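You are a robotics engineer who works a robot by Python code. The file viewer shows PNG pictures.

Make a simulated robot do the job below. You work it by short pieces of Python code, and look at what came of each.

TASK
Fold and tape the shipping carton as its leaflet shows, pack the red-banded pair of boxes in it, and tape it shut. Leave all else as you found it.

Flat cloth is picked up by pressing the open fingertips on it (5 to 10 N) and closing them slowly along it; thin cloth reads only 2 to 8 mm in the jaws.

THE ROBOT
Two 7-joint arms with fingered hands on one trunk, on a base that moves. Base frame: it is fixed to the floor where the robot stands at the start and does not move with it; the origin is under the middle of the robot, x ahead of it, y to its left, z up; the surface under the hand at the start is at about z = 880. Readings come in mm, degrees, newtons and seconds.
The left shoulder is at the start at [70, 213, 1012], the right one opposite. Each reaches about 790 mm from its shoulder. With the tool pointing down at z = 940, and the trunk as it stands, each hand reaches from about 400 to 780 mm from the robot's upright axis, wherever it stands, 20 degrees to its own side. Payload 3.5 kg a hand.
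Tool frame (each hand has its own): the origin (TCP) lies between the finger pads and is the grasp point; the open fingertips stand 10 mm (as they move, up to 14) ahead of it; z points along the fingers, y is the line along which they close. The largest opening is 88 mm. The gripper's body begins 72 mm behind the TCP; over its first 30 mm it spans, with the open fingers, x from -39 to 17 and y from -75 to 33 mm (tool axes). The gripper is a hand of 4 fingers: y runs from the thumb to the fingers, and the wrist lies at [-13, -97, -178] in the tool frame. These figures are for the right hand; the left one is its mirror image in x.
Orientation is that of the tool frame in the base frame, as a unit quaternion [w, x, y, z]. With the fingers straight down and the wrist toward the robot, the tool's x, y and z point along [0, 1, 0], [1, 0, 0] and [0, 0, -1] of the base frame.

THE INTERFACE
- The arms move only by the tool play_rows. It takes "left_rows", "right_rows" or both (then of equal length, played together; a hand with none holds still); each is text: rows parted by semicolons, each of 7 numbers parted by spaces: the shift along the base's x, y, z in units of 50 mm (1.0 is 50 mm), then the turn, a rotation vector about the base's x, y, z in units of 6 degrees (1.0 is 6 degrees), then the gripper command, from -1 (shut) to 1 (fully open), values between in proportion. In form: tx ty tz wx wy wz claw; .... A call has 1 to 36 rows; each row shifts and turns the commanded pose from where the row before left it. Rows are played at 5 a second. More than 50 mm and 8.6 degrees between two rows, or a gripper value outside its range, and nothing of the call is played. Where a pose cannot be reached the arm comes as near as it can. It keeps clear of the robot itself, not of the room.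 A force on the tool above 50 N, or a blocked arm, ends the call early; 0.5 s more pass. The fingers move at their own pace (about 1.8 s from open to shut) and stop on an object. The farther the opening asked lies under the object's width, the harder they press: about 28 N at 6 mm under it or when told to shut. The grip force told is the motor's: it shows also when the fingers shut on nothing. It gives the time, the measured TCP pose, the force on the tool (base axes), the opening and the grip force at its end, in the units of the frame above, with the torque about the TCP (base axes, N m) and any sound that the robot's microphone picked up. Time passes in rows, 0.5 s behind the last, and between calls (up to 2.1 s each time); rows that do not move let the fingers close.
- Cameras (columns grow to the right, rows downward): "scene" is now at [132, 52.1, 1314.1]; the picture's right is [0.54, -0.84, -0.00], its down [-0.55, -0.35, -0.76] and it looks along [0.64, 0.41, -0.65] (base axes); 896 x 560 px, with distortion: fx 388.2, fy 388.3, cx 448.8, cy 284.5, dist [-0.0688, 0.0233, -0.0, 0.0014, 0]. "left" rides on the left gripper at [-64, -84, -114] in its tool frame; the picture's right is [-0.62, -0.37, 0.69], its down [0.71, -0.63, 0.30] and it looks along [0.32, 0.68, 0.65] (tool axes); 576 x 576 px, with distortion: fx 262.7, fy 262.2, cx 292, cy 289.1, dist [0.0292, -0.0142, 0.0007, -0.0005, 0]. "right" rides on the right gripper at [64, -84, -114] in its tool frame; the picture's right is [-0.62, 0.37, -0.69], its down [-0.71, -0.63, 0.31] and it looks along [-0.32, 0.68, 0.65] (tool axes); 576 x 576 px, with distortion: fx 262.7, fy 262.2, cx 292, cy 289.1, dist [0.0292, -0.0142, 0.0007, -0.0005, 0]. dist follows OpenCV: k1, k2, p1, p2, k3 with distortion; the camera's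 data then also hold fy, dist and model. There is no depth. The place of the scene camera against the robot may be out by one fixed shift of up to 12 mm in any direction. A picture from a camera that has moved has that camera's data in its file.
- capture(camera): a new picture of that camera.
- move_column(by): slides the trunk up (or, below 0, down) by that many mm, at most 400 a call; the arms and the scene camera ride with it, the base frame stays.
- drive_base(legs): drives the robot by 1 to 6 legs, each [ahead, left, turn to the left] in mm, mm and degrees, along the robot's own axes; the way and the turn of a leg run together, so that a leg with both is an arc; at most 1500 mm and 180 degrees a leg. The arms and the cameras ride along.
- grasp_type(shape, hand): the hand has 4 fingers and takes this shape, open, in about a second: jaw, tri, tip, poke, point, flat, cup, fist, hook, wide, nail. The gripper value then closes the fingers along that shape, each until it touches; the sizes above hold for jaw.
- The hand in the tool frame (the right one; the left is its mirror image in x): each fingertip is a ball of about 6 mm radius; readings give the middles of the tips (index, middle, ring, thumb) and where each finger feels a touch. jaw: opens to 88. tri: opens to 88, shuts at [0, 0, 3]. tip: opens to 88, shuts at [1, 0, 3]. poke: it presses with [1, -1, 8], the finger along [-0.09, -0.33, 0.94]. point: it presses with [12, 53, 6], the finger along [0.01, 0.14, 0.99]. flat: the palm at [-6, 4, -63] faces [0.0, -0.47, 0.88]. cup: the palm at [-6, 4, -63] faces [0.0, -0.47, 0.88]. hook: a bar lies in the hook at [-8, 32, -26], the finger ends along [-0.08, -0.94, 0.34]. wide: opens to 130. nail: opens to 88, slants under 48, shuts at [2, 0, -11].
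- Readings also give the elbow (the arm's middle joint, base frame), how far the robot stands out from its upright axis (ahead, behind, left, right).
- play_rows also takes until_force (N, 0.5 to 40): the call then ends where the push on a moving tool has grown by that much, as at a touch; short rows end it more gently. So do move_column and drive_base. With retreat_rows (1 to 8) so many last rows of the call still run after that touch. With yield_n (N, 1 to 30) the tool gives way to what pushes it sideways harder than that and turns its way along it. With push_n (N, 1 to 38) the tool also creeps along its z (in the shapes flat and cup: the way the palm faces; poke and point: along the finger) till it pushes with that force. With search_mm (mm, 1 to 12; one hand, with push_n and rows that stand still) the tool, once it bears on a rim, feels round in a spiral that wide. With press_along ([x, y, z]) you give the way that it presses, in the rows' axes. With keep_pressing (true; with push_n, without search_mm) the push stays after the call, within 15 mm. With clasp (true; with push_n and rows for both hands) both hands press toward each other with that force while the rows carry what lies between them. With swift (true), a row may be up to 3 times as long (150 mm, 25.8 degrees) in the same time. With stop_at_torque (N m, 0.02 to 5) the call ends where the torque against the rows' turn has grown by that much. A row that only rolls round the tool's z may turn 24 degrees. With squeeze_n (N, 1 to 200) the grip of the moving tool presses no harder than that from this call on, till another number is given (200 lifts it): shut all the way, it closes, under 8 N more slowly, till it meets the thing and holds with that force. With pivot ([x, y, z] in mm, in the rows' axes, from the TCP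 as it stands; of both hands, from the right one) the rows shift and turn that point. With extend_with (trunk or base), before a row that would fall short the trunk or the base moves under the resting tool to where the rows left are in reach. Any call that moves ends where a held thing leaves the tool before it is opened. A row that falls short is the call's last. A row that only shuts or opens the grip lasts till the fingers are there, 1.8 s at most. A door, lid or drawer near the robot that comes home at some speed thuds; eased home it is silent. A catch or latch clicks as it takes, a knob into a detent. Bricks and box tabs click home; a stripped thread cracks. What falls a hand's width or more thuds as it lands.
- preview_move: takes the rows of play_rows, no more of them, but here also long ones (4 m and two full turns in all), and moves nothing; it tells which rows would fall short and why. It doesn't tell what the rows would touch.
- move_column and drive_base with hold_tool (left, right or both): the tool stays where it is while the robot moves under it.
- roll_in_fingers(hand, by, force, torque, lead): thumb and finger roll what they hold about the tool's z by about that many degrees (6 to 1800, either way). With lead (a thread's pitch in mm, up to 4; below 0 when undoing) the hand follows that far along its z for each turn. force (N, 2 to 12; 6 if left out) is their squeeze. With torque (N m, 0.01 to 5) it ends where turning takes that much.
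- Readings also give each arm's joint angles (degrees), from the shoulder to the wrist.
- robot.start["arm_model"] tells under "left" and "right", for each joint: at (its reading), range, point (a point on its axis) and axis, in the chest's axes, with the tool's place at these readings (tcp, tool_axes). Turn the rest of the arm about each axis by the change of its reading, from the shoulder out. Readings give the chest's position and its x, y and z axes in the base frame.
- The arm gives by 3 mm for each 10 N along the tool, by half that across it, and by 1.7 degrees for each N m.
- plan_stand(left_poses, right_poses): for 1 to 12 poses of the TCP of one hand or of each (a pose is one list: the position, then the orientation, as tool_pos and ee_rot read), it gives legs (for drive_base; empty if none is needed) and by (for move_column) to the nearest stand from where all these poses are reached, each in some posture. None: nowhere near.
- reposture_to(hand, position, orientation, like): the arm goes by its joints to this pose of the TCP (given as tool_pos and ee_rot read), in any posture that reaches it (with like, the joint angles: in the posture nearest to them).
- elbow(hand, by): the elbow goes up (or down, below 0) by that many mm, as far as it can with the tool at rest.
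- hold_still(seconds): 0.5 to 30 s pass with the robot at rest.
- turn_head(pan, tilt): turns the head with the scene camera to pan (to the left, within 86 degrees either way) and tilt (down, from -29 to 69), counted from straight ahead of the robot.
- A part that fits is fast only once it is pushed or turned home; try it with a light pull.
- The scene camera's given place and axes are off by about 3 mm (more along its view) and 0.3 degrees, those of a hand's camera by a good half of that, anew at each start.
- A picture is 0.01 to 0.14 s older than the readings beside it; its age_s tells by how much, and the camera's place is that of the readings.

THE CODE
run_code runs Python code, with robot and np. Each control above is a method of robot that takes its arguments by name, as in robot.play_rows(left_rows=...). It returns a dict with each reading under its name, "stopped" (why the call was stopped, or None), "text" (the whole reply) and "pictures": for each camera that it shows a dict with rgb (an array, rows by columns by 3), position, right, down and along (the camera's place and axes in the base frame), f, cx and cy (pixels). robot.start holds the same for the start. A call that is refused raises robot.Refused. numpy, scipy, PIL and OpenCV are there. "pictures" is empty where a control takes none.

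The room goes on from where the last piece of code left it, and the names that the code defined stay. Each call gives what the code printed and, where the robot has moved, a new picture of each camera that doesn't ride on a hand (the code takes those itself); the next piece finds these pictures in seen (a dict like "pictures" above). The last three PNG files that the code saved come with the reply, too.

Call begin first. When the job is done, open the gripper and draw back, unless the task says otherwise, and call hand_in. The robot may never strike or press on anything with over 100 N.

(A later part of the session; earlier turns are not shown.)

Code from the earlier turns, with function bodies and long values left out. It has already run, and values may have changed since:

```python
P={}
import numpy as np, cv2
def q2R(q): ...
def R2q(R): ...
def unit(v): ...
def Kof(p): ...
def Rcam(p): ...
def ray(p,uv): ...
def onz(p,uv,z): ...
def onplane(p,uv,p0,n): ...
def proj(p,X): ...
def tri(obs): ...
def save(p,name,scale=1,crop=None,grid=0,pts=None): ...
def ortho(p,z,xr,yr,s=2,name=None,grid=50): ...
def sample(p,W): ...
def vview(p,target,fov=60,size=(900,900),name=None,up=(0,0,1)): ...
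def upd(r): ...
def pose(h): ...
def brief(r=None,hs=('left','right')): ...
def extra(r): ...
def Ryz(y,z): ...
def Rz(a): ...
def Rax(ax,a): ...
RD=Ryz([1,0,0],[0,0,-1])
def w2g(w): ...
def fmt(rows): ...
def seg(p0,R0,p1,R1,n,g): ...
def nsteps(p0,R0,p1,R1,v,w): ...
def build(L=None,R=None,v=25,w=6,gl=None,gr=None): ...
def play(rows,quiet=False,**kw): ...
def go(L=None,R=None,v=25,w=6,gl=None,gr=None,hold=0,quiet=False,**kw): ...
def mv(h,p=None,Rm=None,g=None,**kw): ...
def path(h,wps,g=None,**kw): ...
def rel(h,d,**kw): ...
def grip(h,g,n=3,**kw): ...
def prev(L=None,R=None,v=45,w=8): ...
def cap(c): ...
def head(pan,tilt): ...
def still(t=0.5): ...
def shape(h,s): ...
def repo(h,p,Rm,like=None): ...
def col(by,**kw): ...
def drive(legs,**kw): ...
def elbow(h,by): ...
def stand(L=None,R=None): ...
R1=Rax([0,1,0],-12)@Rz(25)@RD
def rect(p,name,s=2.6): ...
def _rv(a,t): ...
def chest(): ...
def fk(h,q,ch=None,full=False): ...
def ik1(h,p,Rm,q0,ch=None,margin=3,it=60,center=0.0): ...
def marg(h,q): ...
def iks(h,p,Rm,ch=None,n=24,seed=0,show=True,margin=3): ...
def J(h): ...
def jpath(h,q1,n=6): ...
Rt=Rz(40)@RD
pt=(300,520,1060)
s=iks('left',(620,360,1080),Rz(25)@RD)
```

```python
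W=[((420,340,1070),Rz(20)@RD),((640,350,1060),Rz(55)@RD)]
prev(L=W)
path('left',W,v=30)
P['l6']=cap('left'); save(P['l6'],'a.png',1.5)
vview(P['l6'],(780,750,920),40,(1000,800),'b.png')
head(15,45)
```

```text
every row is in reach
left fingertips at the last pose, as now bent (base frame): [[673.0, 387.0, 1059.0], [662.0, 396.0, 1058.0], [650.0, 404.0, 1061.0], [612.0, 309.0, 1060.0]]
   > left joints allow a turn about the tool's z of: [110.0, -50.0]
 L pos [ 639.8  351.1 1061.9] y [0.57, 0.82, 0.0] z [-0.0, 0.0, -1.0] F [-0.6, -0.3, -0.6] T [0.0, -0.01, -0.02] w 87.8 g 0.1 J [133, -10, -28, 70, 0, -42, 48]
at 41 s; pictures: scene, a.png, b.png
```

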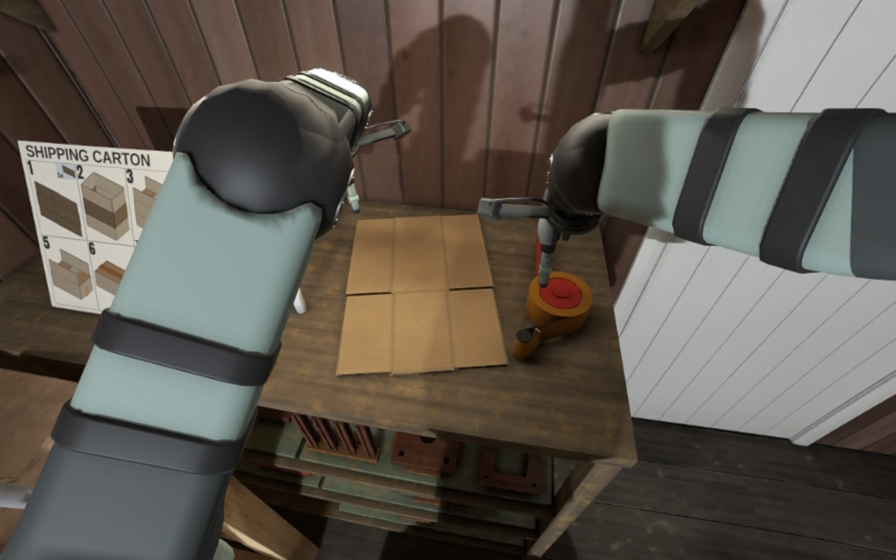

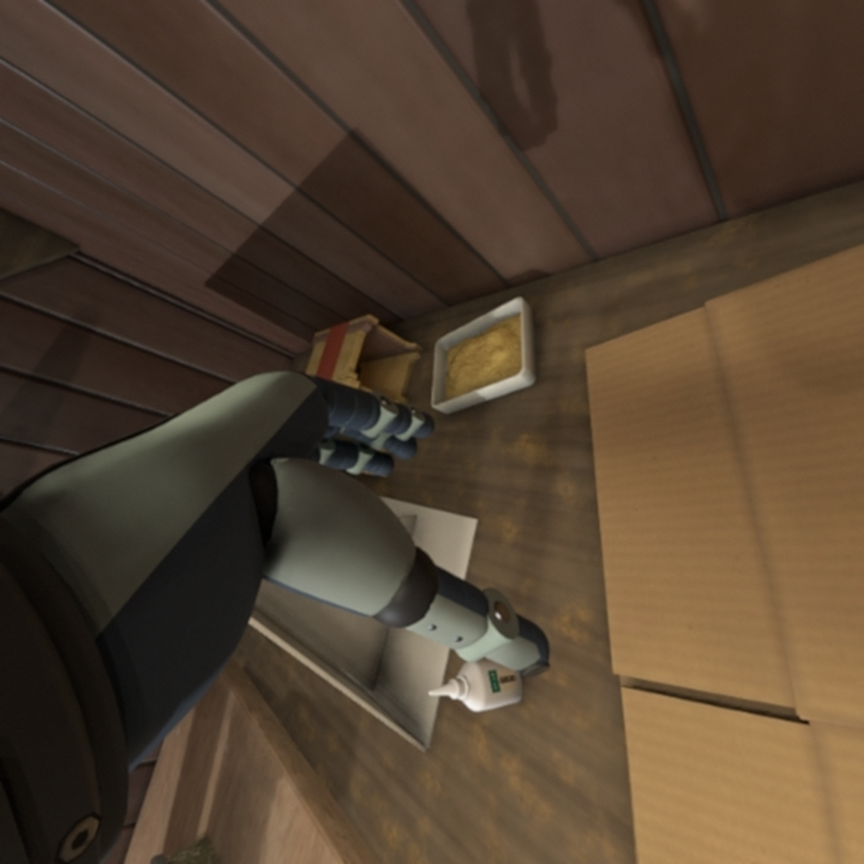

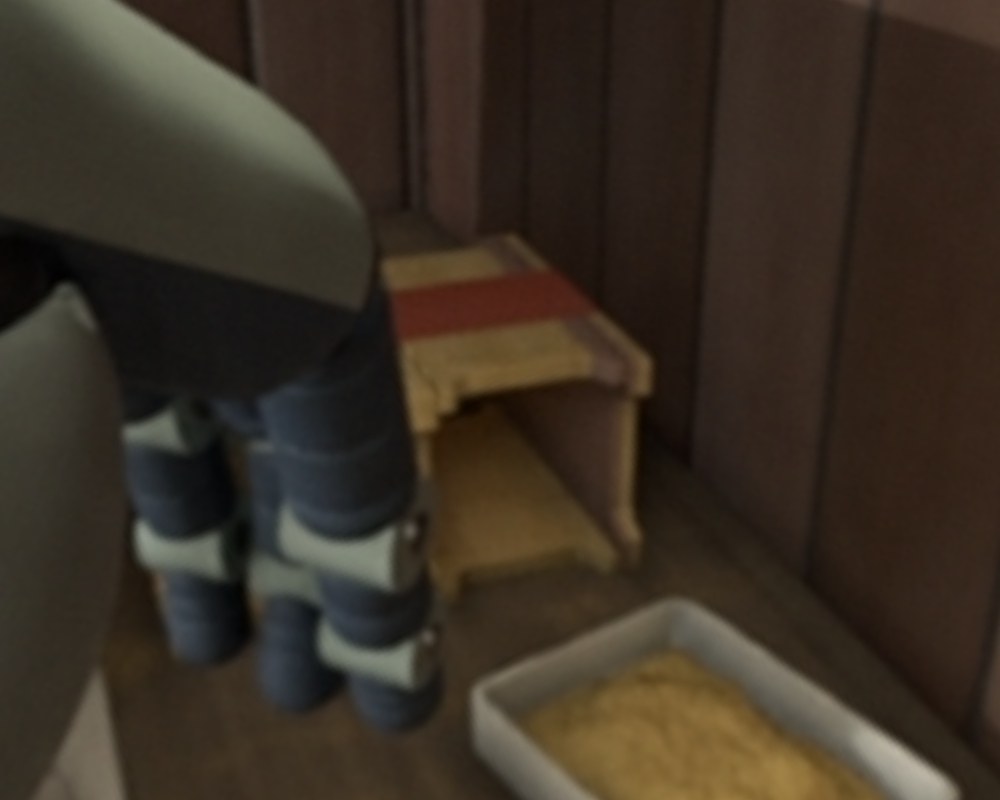

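```python
W=[((680,370,1060),Rz(80)@RD)]
prev(L=W)
path('left',W,v=30)
P['l7']=cap('left'); save(P['l7'],'a.png',1.5)
P['v7']=vview(P['l7'],(740,750,920),45,(1000,800)); save(P['v7'],'b.png',grid=100)
vview(P['mid'],(620,-20,900),40,(1000,900),'c.png')
```

```text
every row is in reach
left fingertips at the last pose, as now bent (base frame): [[694.0, 415.0, 1058.0], [680.0, 419.0, 1057.0], [667.0, 421.0, 1060.0], [672.0, 319.0, 1059.0]]
   > left joints allow a turn about the tool's z of: [0.0, 0.0]
 L pos [ 681.4  367.9 1061. ] y [0.17, 0.99, 0.0] z [0.0, 0.0, -1.0] F [0.4, -0.3, -0.9] T [0.0, -0.02, 0.0] w 87.8 g 0.0 J [105, 3, -37, 10, -1, -84, 72]
at 43 s; pictures: scene, a.png, b.png, c.png
```

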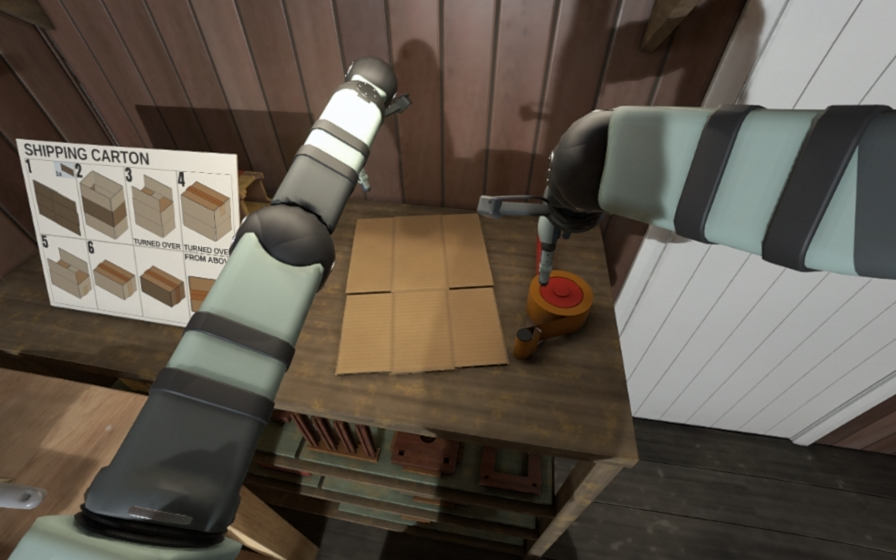

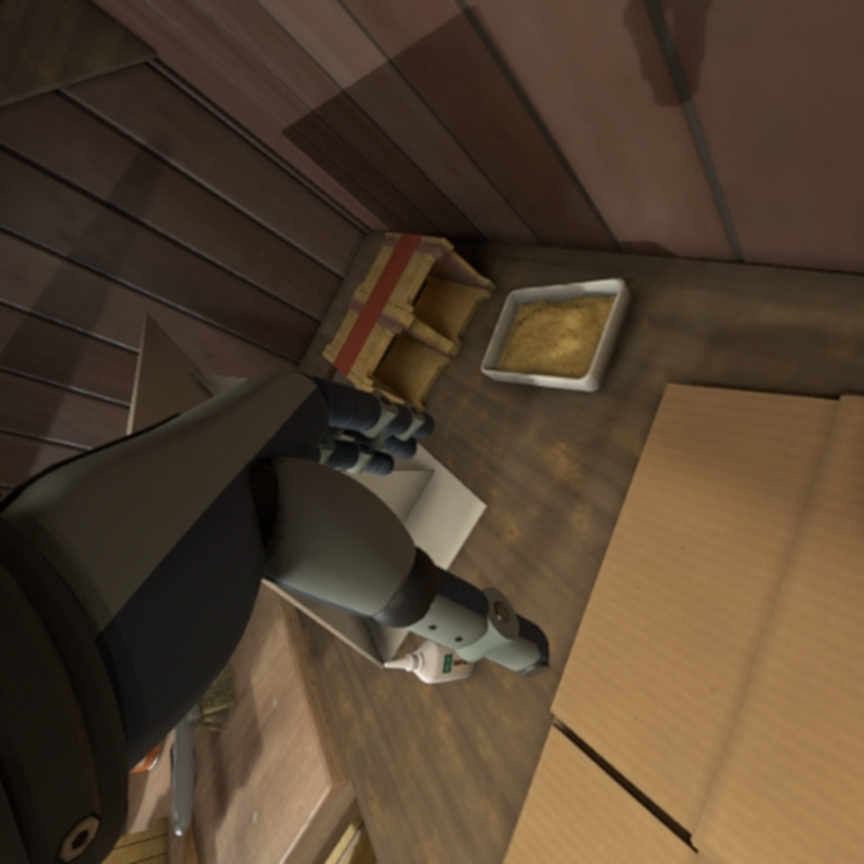

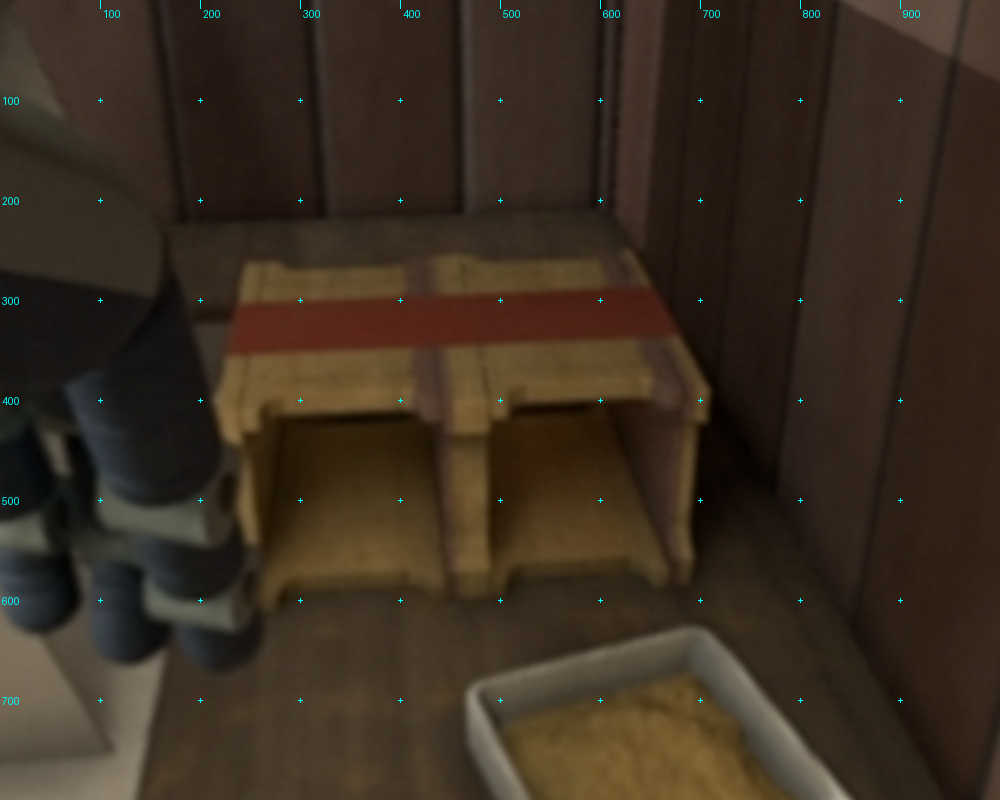

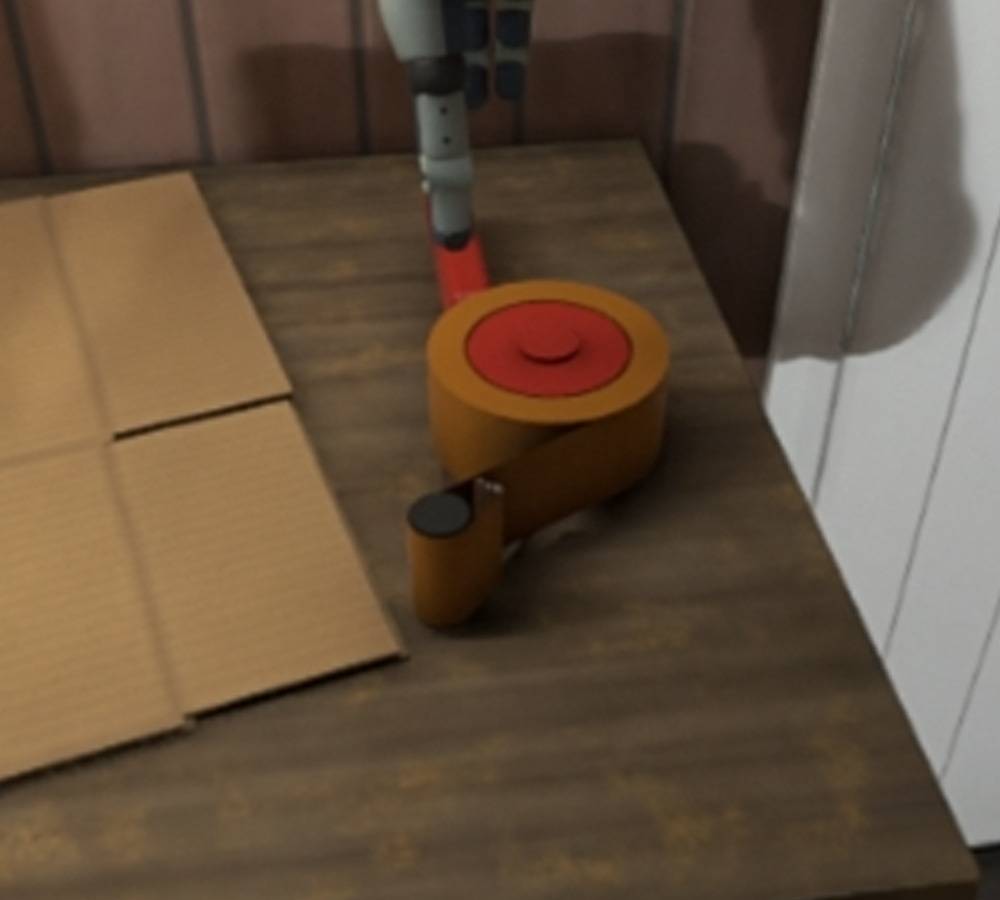

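```python
v=P['v7']
a=onz(v,(265,610),880); b=onz(v,(690,583),880); print('front bottom',a,b,np.linalg.norm(a-b))
u=unit(b-a); n=np.array([-u[1],u[0],0])
c=onplane(v,(710,390),a,n); d=onplane(v,(220,405),a,n); print('front top',d,c)
print('back top',onz(v,(245,264),c[2]),onz(v,(630,252),c[2]))
print('tray',[onz(v,uv,905) for uv in [(468,692),(700,627)]])
print('wall',onz(v,(610,212),880),onz(v,(860,640),880))
path('left',[((640,350,1060),Rz(55)@RD),((500,330,1060),Rz(10)@RD)],v=30)
Rr=Rax([0,1,0],15)@Rz(-30)@RD
prev(R=((620,-110,1030),Rr))
```

```text
front bottom [646.7 652.7 880. ] [815.3 667.4 880. ] 169.24408365375635
front top [639.3 652.1 971.5] [816.1 667.4 967.9]
back top [623.6 794.7 967.9] [802.1 806.9 967.9]
tray [array([726.8, 576.9, 905. ]), array([807.8, 608.8, 905. ])]
wall [ 825.9 1111.9  880. ] [873.9 631.  880. ]
   > left joints allow a turn about the tool's z of: [100.0, -10.0]
 L pos [ 497.8  329.7 1059.1] y [0.98, 0.18, 0.0] z [0.0, -0.0, -1.0] F [-0.1, -0.2, -0.2] T [-0.01, -0.02, 0.01] w 87.6 g 0.0 J [157, -11, -39, 115, -33, -10, 2]
every row is in reach
right fingertips at the last pose, as now bent (base frame): [[660.0, -130.0, 1018.0], [654.0, -143.0, 1018.0], [648.0, -155.0, 1023.0], [575.0, -85.0, 1041.0]]
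at 47 s; pictures: scene
```

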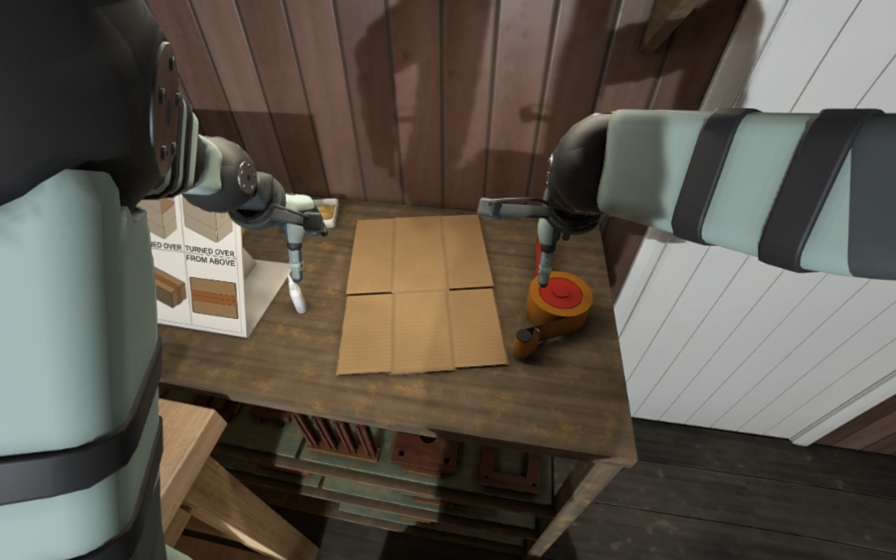

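```python
Rr=Rax([0,1,0],15)@RD
mv('right',(560,-80,990),Rr,v=30)
P['g1']=cap('right'); save(P['g1'],'a.png',1.6)
mv('right',(640,-95,1000),Rr,v=30)
P['g2']=cap('right'); save(P['g2'],'b.png',1.6)
ortho(P['g1'],935,(500,720),(-120,60),5,'c.png',grid=20)
```

```text
> right joints allow a turn about the tool's z of: [40.0, -100.0]
 R pos [558.1 -81.8 992.7] y [0.97, 0.0, -0.25] z [-0.25, 0.0, -0.97] F [-0.5, 0.3, 0.3] T [0.01, -0.01, 0.02] w 87.9 g 0.0 J [137, 4, 35, 88, 37, -26, -5]
   > right joints allow a turn about the tool's z of: [30.0, -60.0]
 R pos [639.9 -92.  998.9] y [0.97, -0.0, -0.26] z [-0.26, -0.01, -0.97] F [0.0, -0.4, -0.5] T [0.01, 0.03, 0.0] w 87.9 g 0.2 J [125, -4, 26, 58, 34, -41, -14]
at 50 s; pictures: scene, a.png, b.png, c.png
```

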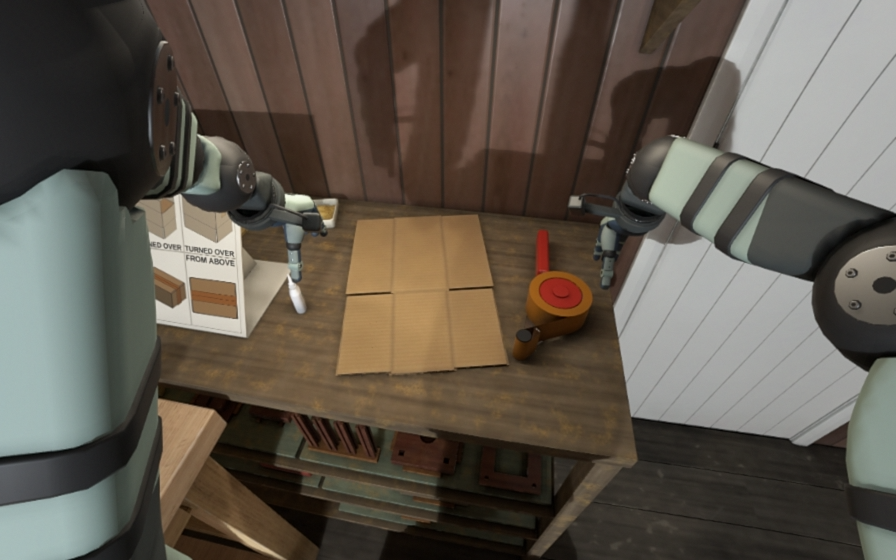

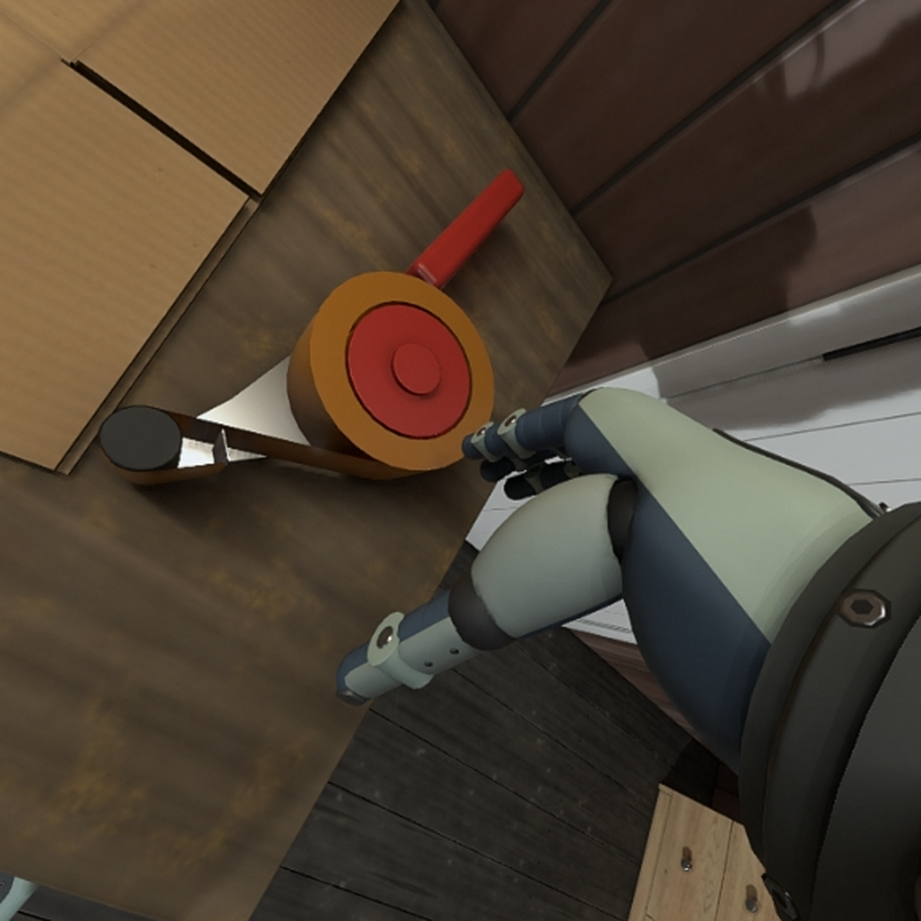

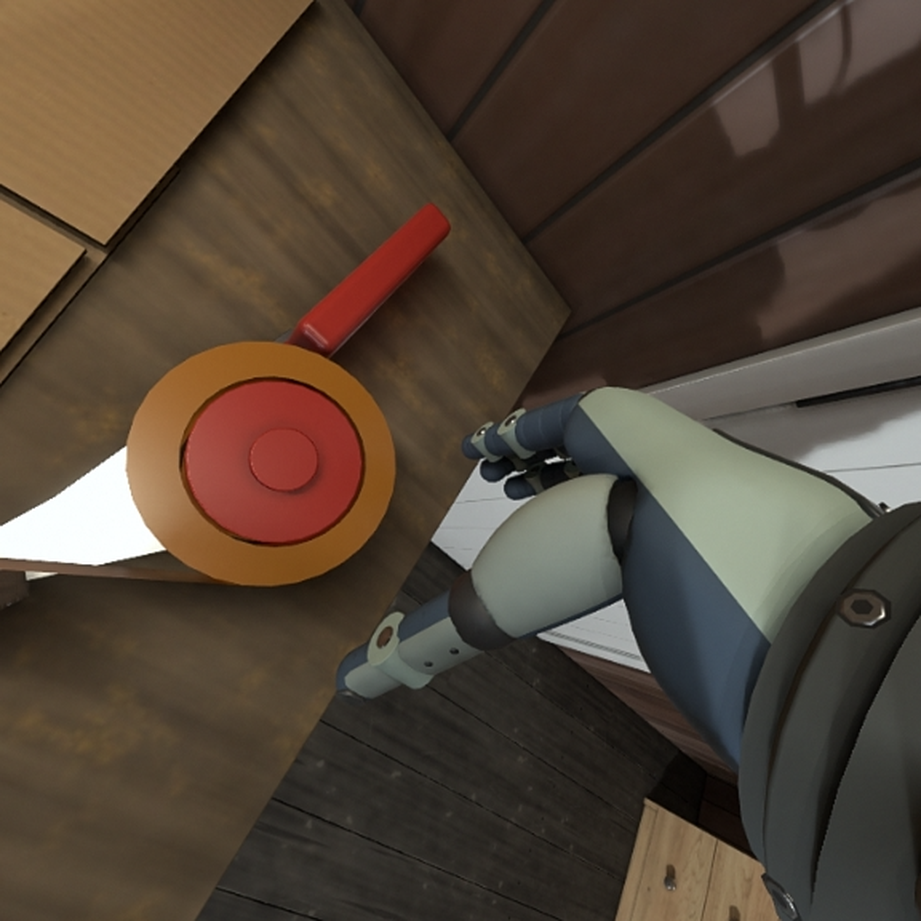

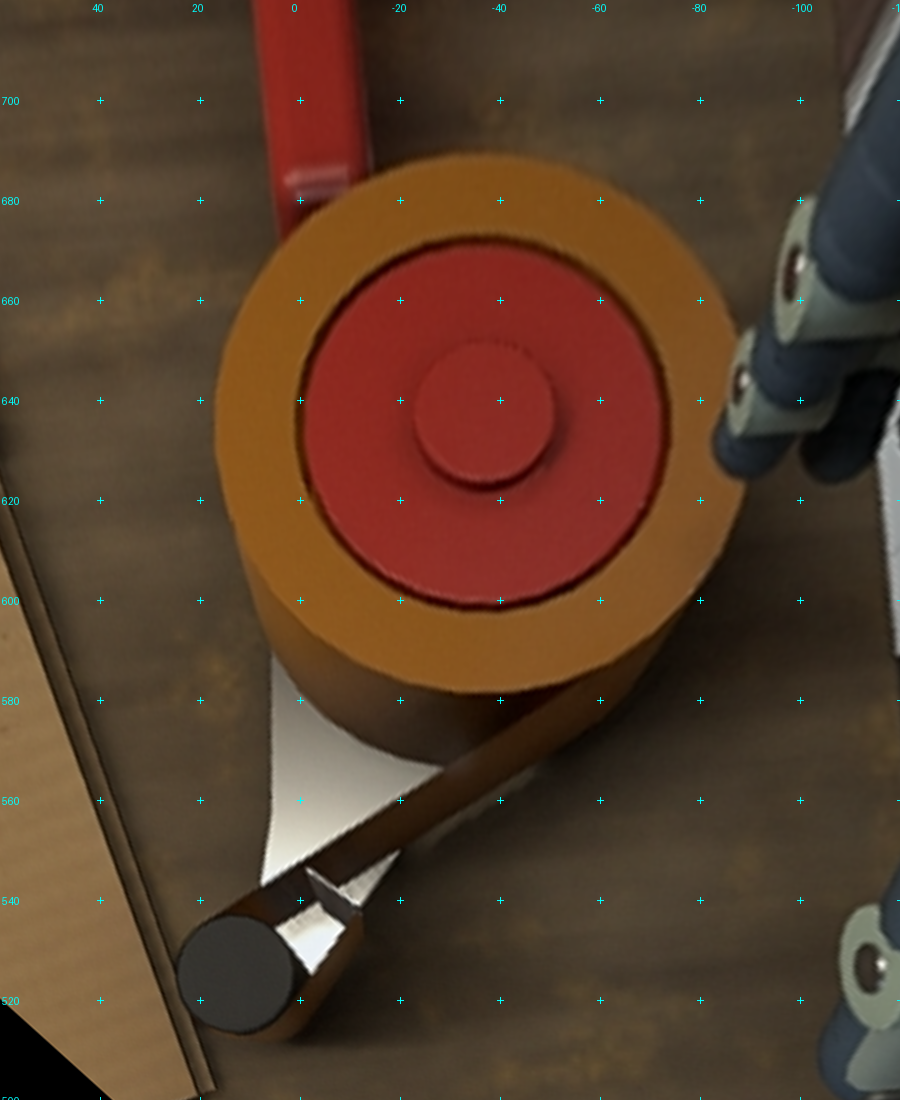

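```python
Rr=Rax([0,1,0],25)@RD
mv('right',(600,-50,1010),Rr,v=30)
P['g3']=cap('right'); 
mv('right',(520,-60,935),Rax([0,1,0],10)@RD,v=30) if False else None
path('right',[((490,-60,1010),Rax([0,1,0],5)@RD),((490,-60,920),Rax([0,1,0],5)@RD)],v=25)
P['g4']=cap('right')
vview(P['g3'],(535,5,915),40,(1000,900),'a.png',up=(1,0,0))
vview(P['g4'],(535,5,910),45,(1000,900),'b.png')
vview(P['g1'],(535,5,915),35,(1000,900),'c.png',up=(1,0,0))
```

```text
> right joints allow a turn about the tool's z of: [20.0, -70.0]
 R pos [ 600.7  -51.5 1008.7] y [0.91, 0.0, -0.42] z [-0.42, 0.0, -0.91] F [0.2, -0.3, 0.0] T [0.02, 0.02, 0.03] w 87.9 g 0.0 J [125, -10, 26, 54, 37, -55, -12]
   > right joints allow a turn about the tool's z of: [60.0, -250.0]
 R pos [488.1 -59.8 923.1] y [1.0, -0.0, -0.09] z [-0.09, 0.0, -1.0] F [0.1, 0.5, -0.2] T [-0.03, 0.03, 0.01] w 87.9 g 0.1 J [136, 4, 40, 114, 40, 5, 12]
at 53 s; pictures: scene, a.png, b.png, c.png
```

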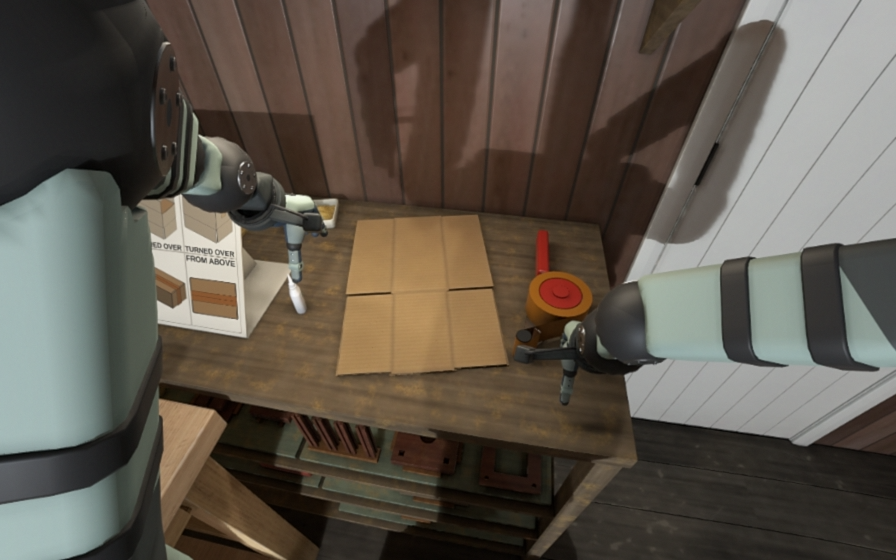

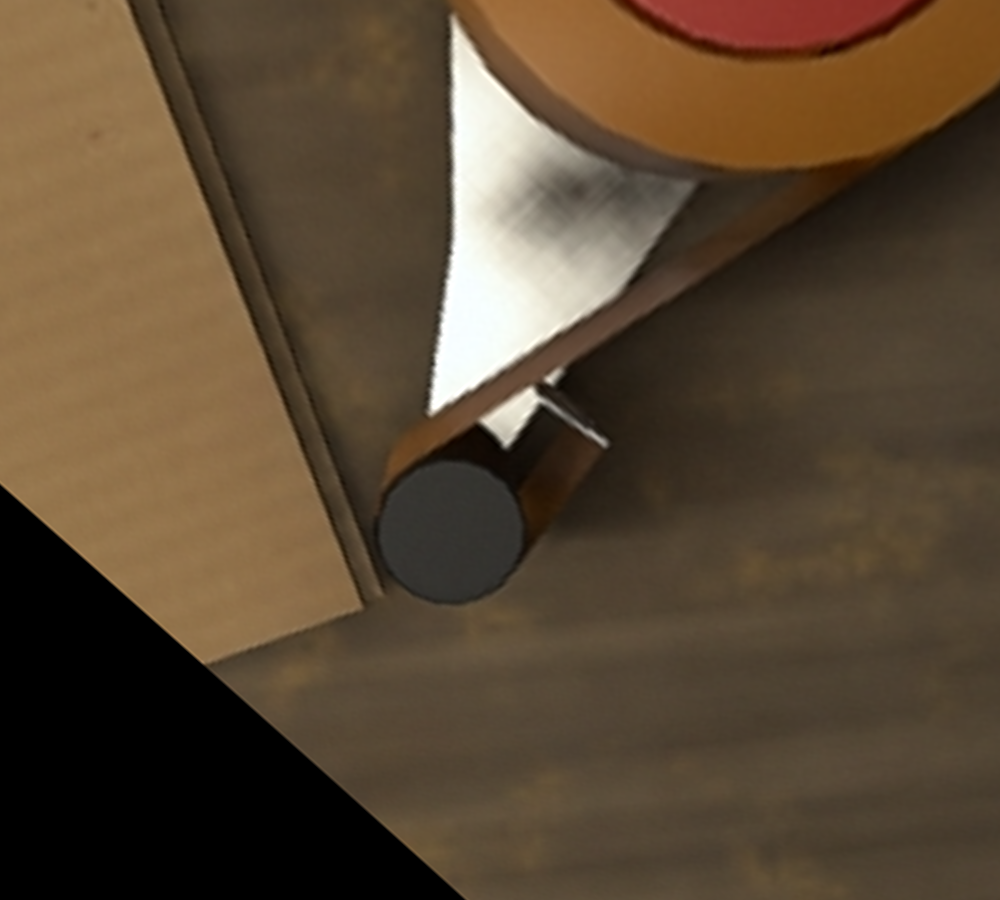

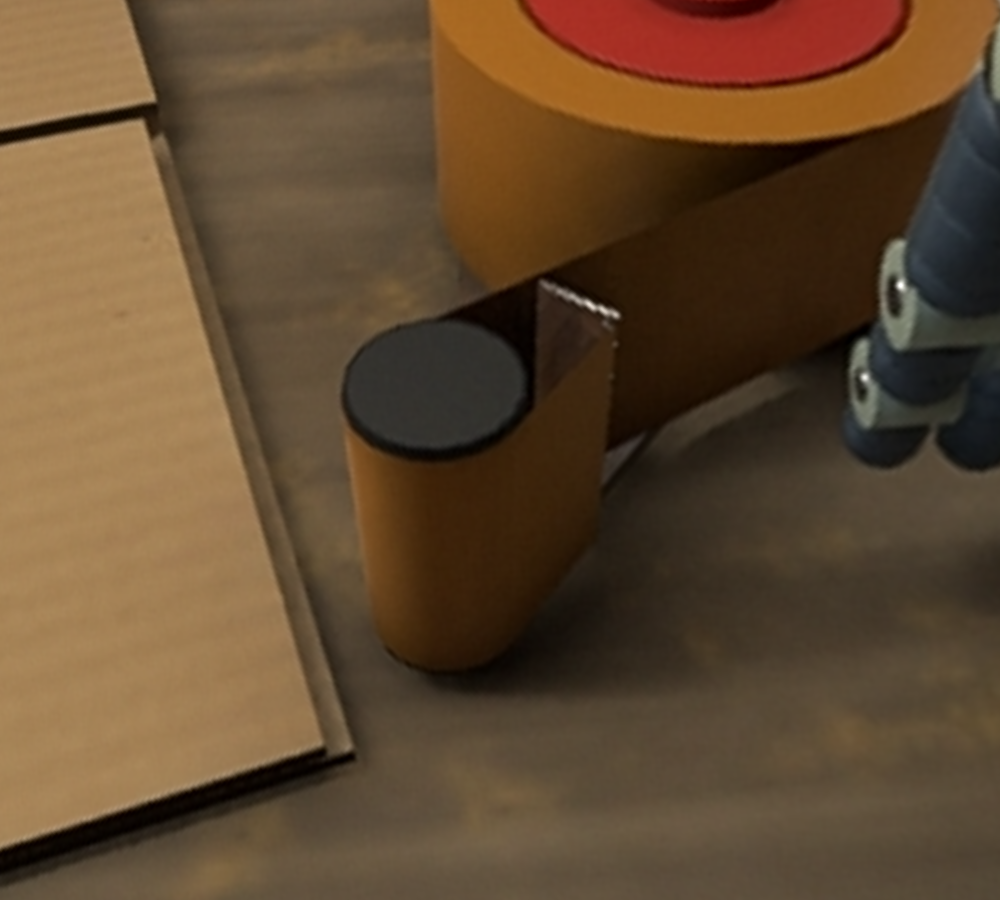

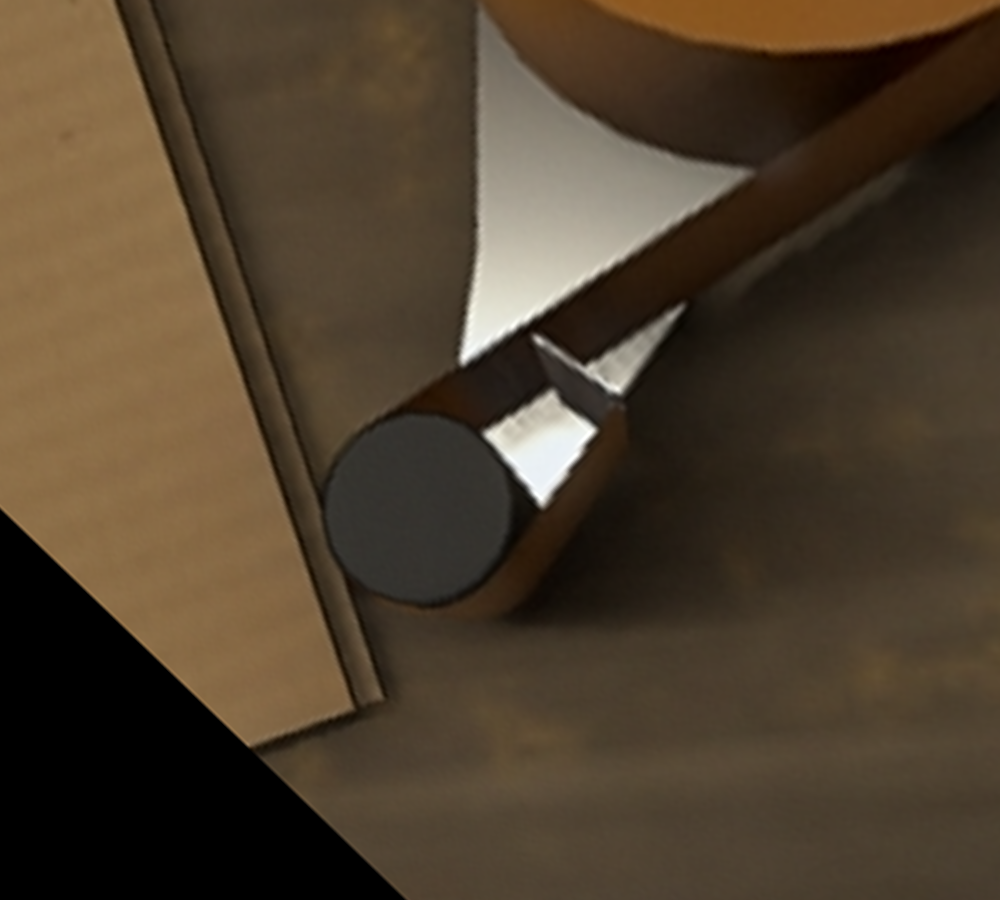

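```python
a=vview(P['g3'],(535,5,915),40,(1000,900),up=(1,0,0))
b=vview(P['g4'],(535,5,910),45,(1000,900))
c=vview(P['g1'],(535,5,915),35,(1000,900),up=(1,0,0))
print('roller top',tri([(a,(451,532)),(b,(436,386)),(c,(419,510))]))
print('blade root',tri([(a,(537,395)),(b,(541,282)),(c,(535,337))]))
print('blade tip',tri([(a,(608,444)),(b,(620,317)),(c,(622,398))]))
print('carton top corner',tri([(a,(362,609)),(b,(324,746)),(c,(355,708))]))
print('carton low corner',tri([(a,(383,594)),(b,(353,754)),(c,(384,697))]))
print('hub',tri([(P['g1'],(416/1.6,369/1.6)),(P['g2'],(283/1.6,460/1.6))]))
print('handle end L',tri([(P['g1'],(508/1.6,170/1.6)),(P['g2'],(432/1.6,204/1.6))]))
print('handle end R',tri([(P['g1'],(524/1.6,188/1.6)),(P['g2'],(450/1.6,226/1.6))]))
print('handle root',tri([(P['g1'],(424/1.6,271/1.6)),(P['g2'],(313/1.6,332/1.6))]))
ortho(P['g2'],922,(560,860),(-120,80),3.4,'a.png',grid=20)
ortho(P['g3'],934,(500,860),(-120,80),3,'b.png',grid=20)
vview(P['l1'],(680,-10,900),25,(1200,600),'c.png')
```

```text
roller top (array([524.9,  13.3, 933.5]), [0.3, 0.1, 0.3])
blade root (array([546.6,  -0.8, 932.5]), [0.6, 0.1, 0.5])
blade tip (array([538.7, -11.7, 932.9]), [0.1, 0.2, 0.3])
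carton top corner (array([499.4,  30.6, 885.9]), [0.6, 0.1, 0.6])
carton low corner (array([501. ,  26.9, 880.7]), [0.4, 0.1, 0.5])
hub (array([634. , -36.1, 938.9]), [0.4, 0.4])
handle end L (array([815.2,  16.5, 925.7]), [0.1, 0.1])
handle end R (array([810.3,  -0.1, 931.9]), [0.3, 0.3])
handle root (array([694.1,  -0.7, 923.9]), [0.0, 0.0])
at 53 s; pictures: a.png, b.png, c.png
```

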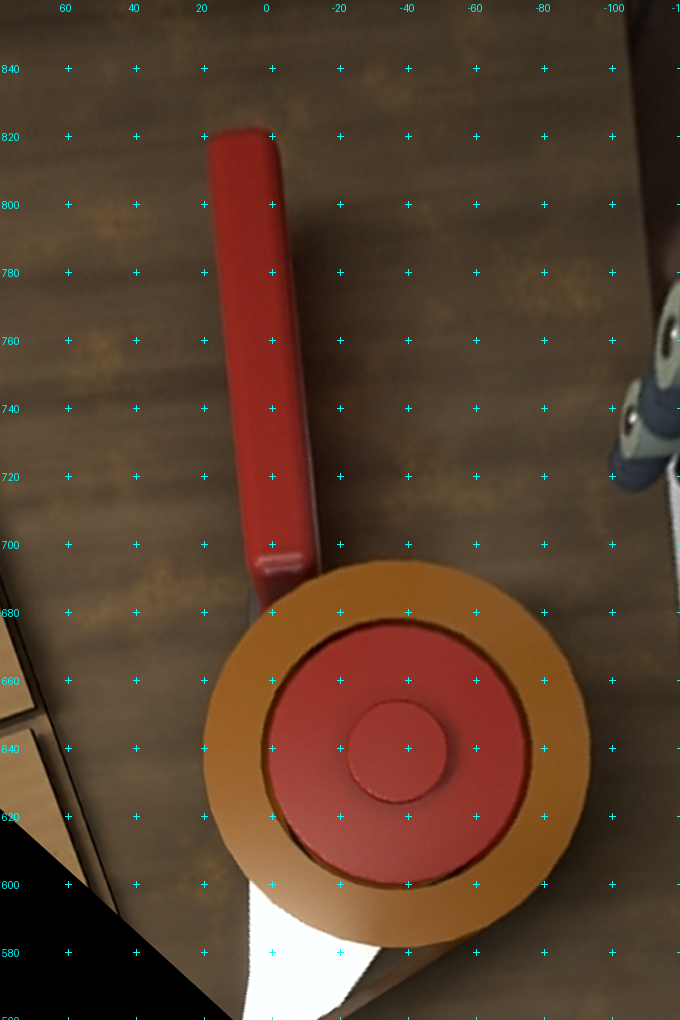

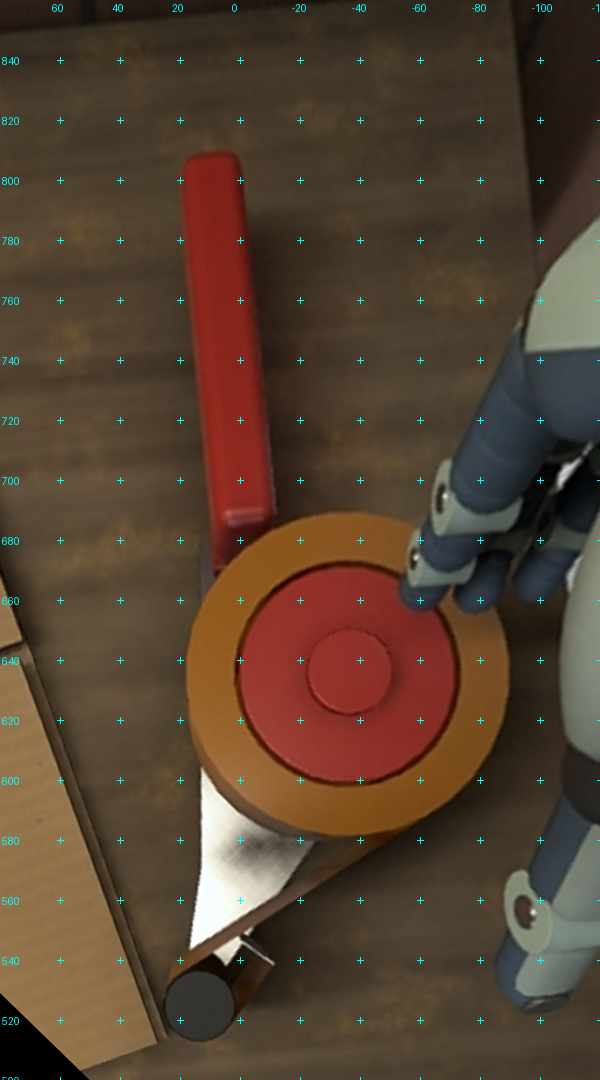

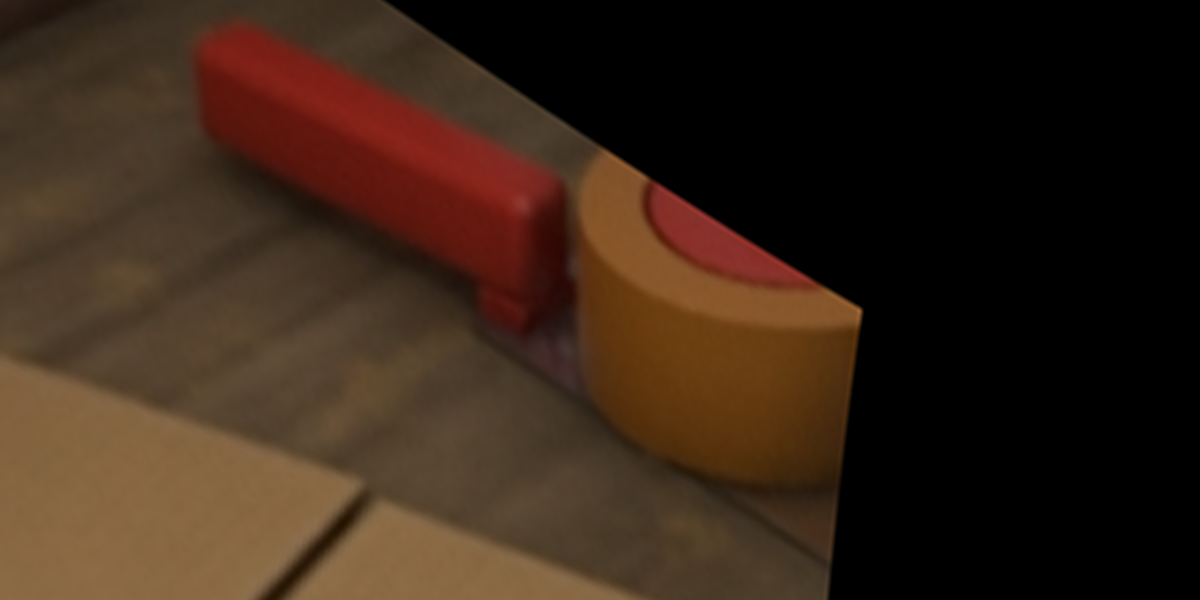

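```python
GUN0=dict(roller=(524.9,13.3),hub=(634,-36.1),hroot=(692,-1.5),hend=(818,8))
path('right',[((490,-60,990),RD),((470,90,960),Rz(10)@RD)],v=25)
P['c1']=cap('right')
mv('right',(620,60,1000),Rz(15)@RD,v=25)
P['c2']=cap('right')
save(P['c1'],'a.png',1.8); save(P['c2'],'b.png',1.8)
P['c3']=cap('left'); save(P['c3'],'c.png',1.8)
```

```text
> right joints allow a turn about the tool's z of: [0.0, -160.0]
 R pos [470.3  90.9 959.3] y [0.98, 0.17, -0.0] z [-0.0, -0.0, -1.0] F [-0.2, -0.3, -0.5] T [0.0, 0.02, -0.01] w 87.9 g 0.1 J [138, -15, 52, 101, 43, -2, 16]
   > right joints allow a turn about the tool's z of: [10.0, -70.0]
 R pos [619.8  58.3 999.1] y [0.96, 0.26, 0.0] z [0.0, 0.0, -1.0] F [-0.1, -0.1, 0.1] T [0.03, 0.02, 0.01] w 87.9 g 0.0 J [128, -12, 38, 68, 30, -19, -10]
at 58 s; pictures: scene, a.png, b.png, c.png
```

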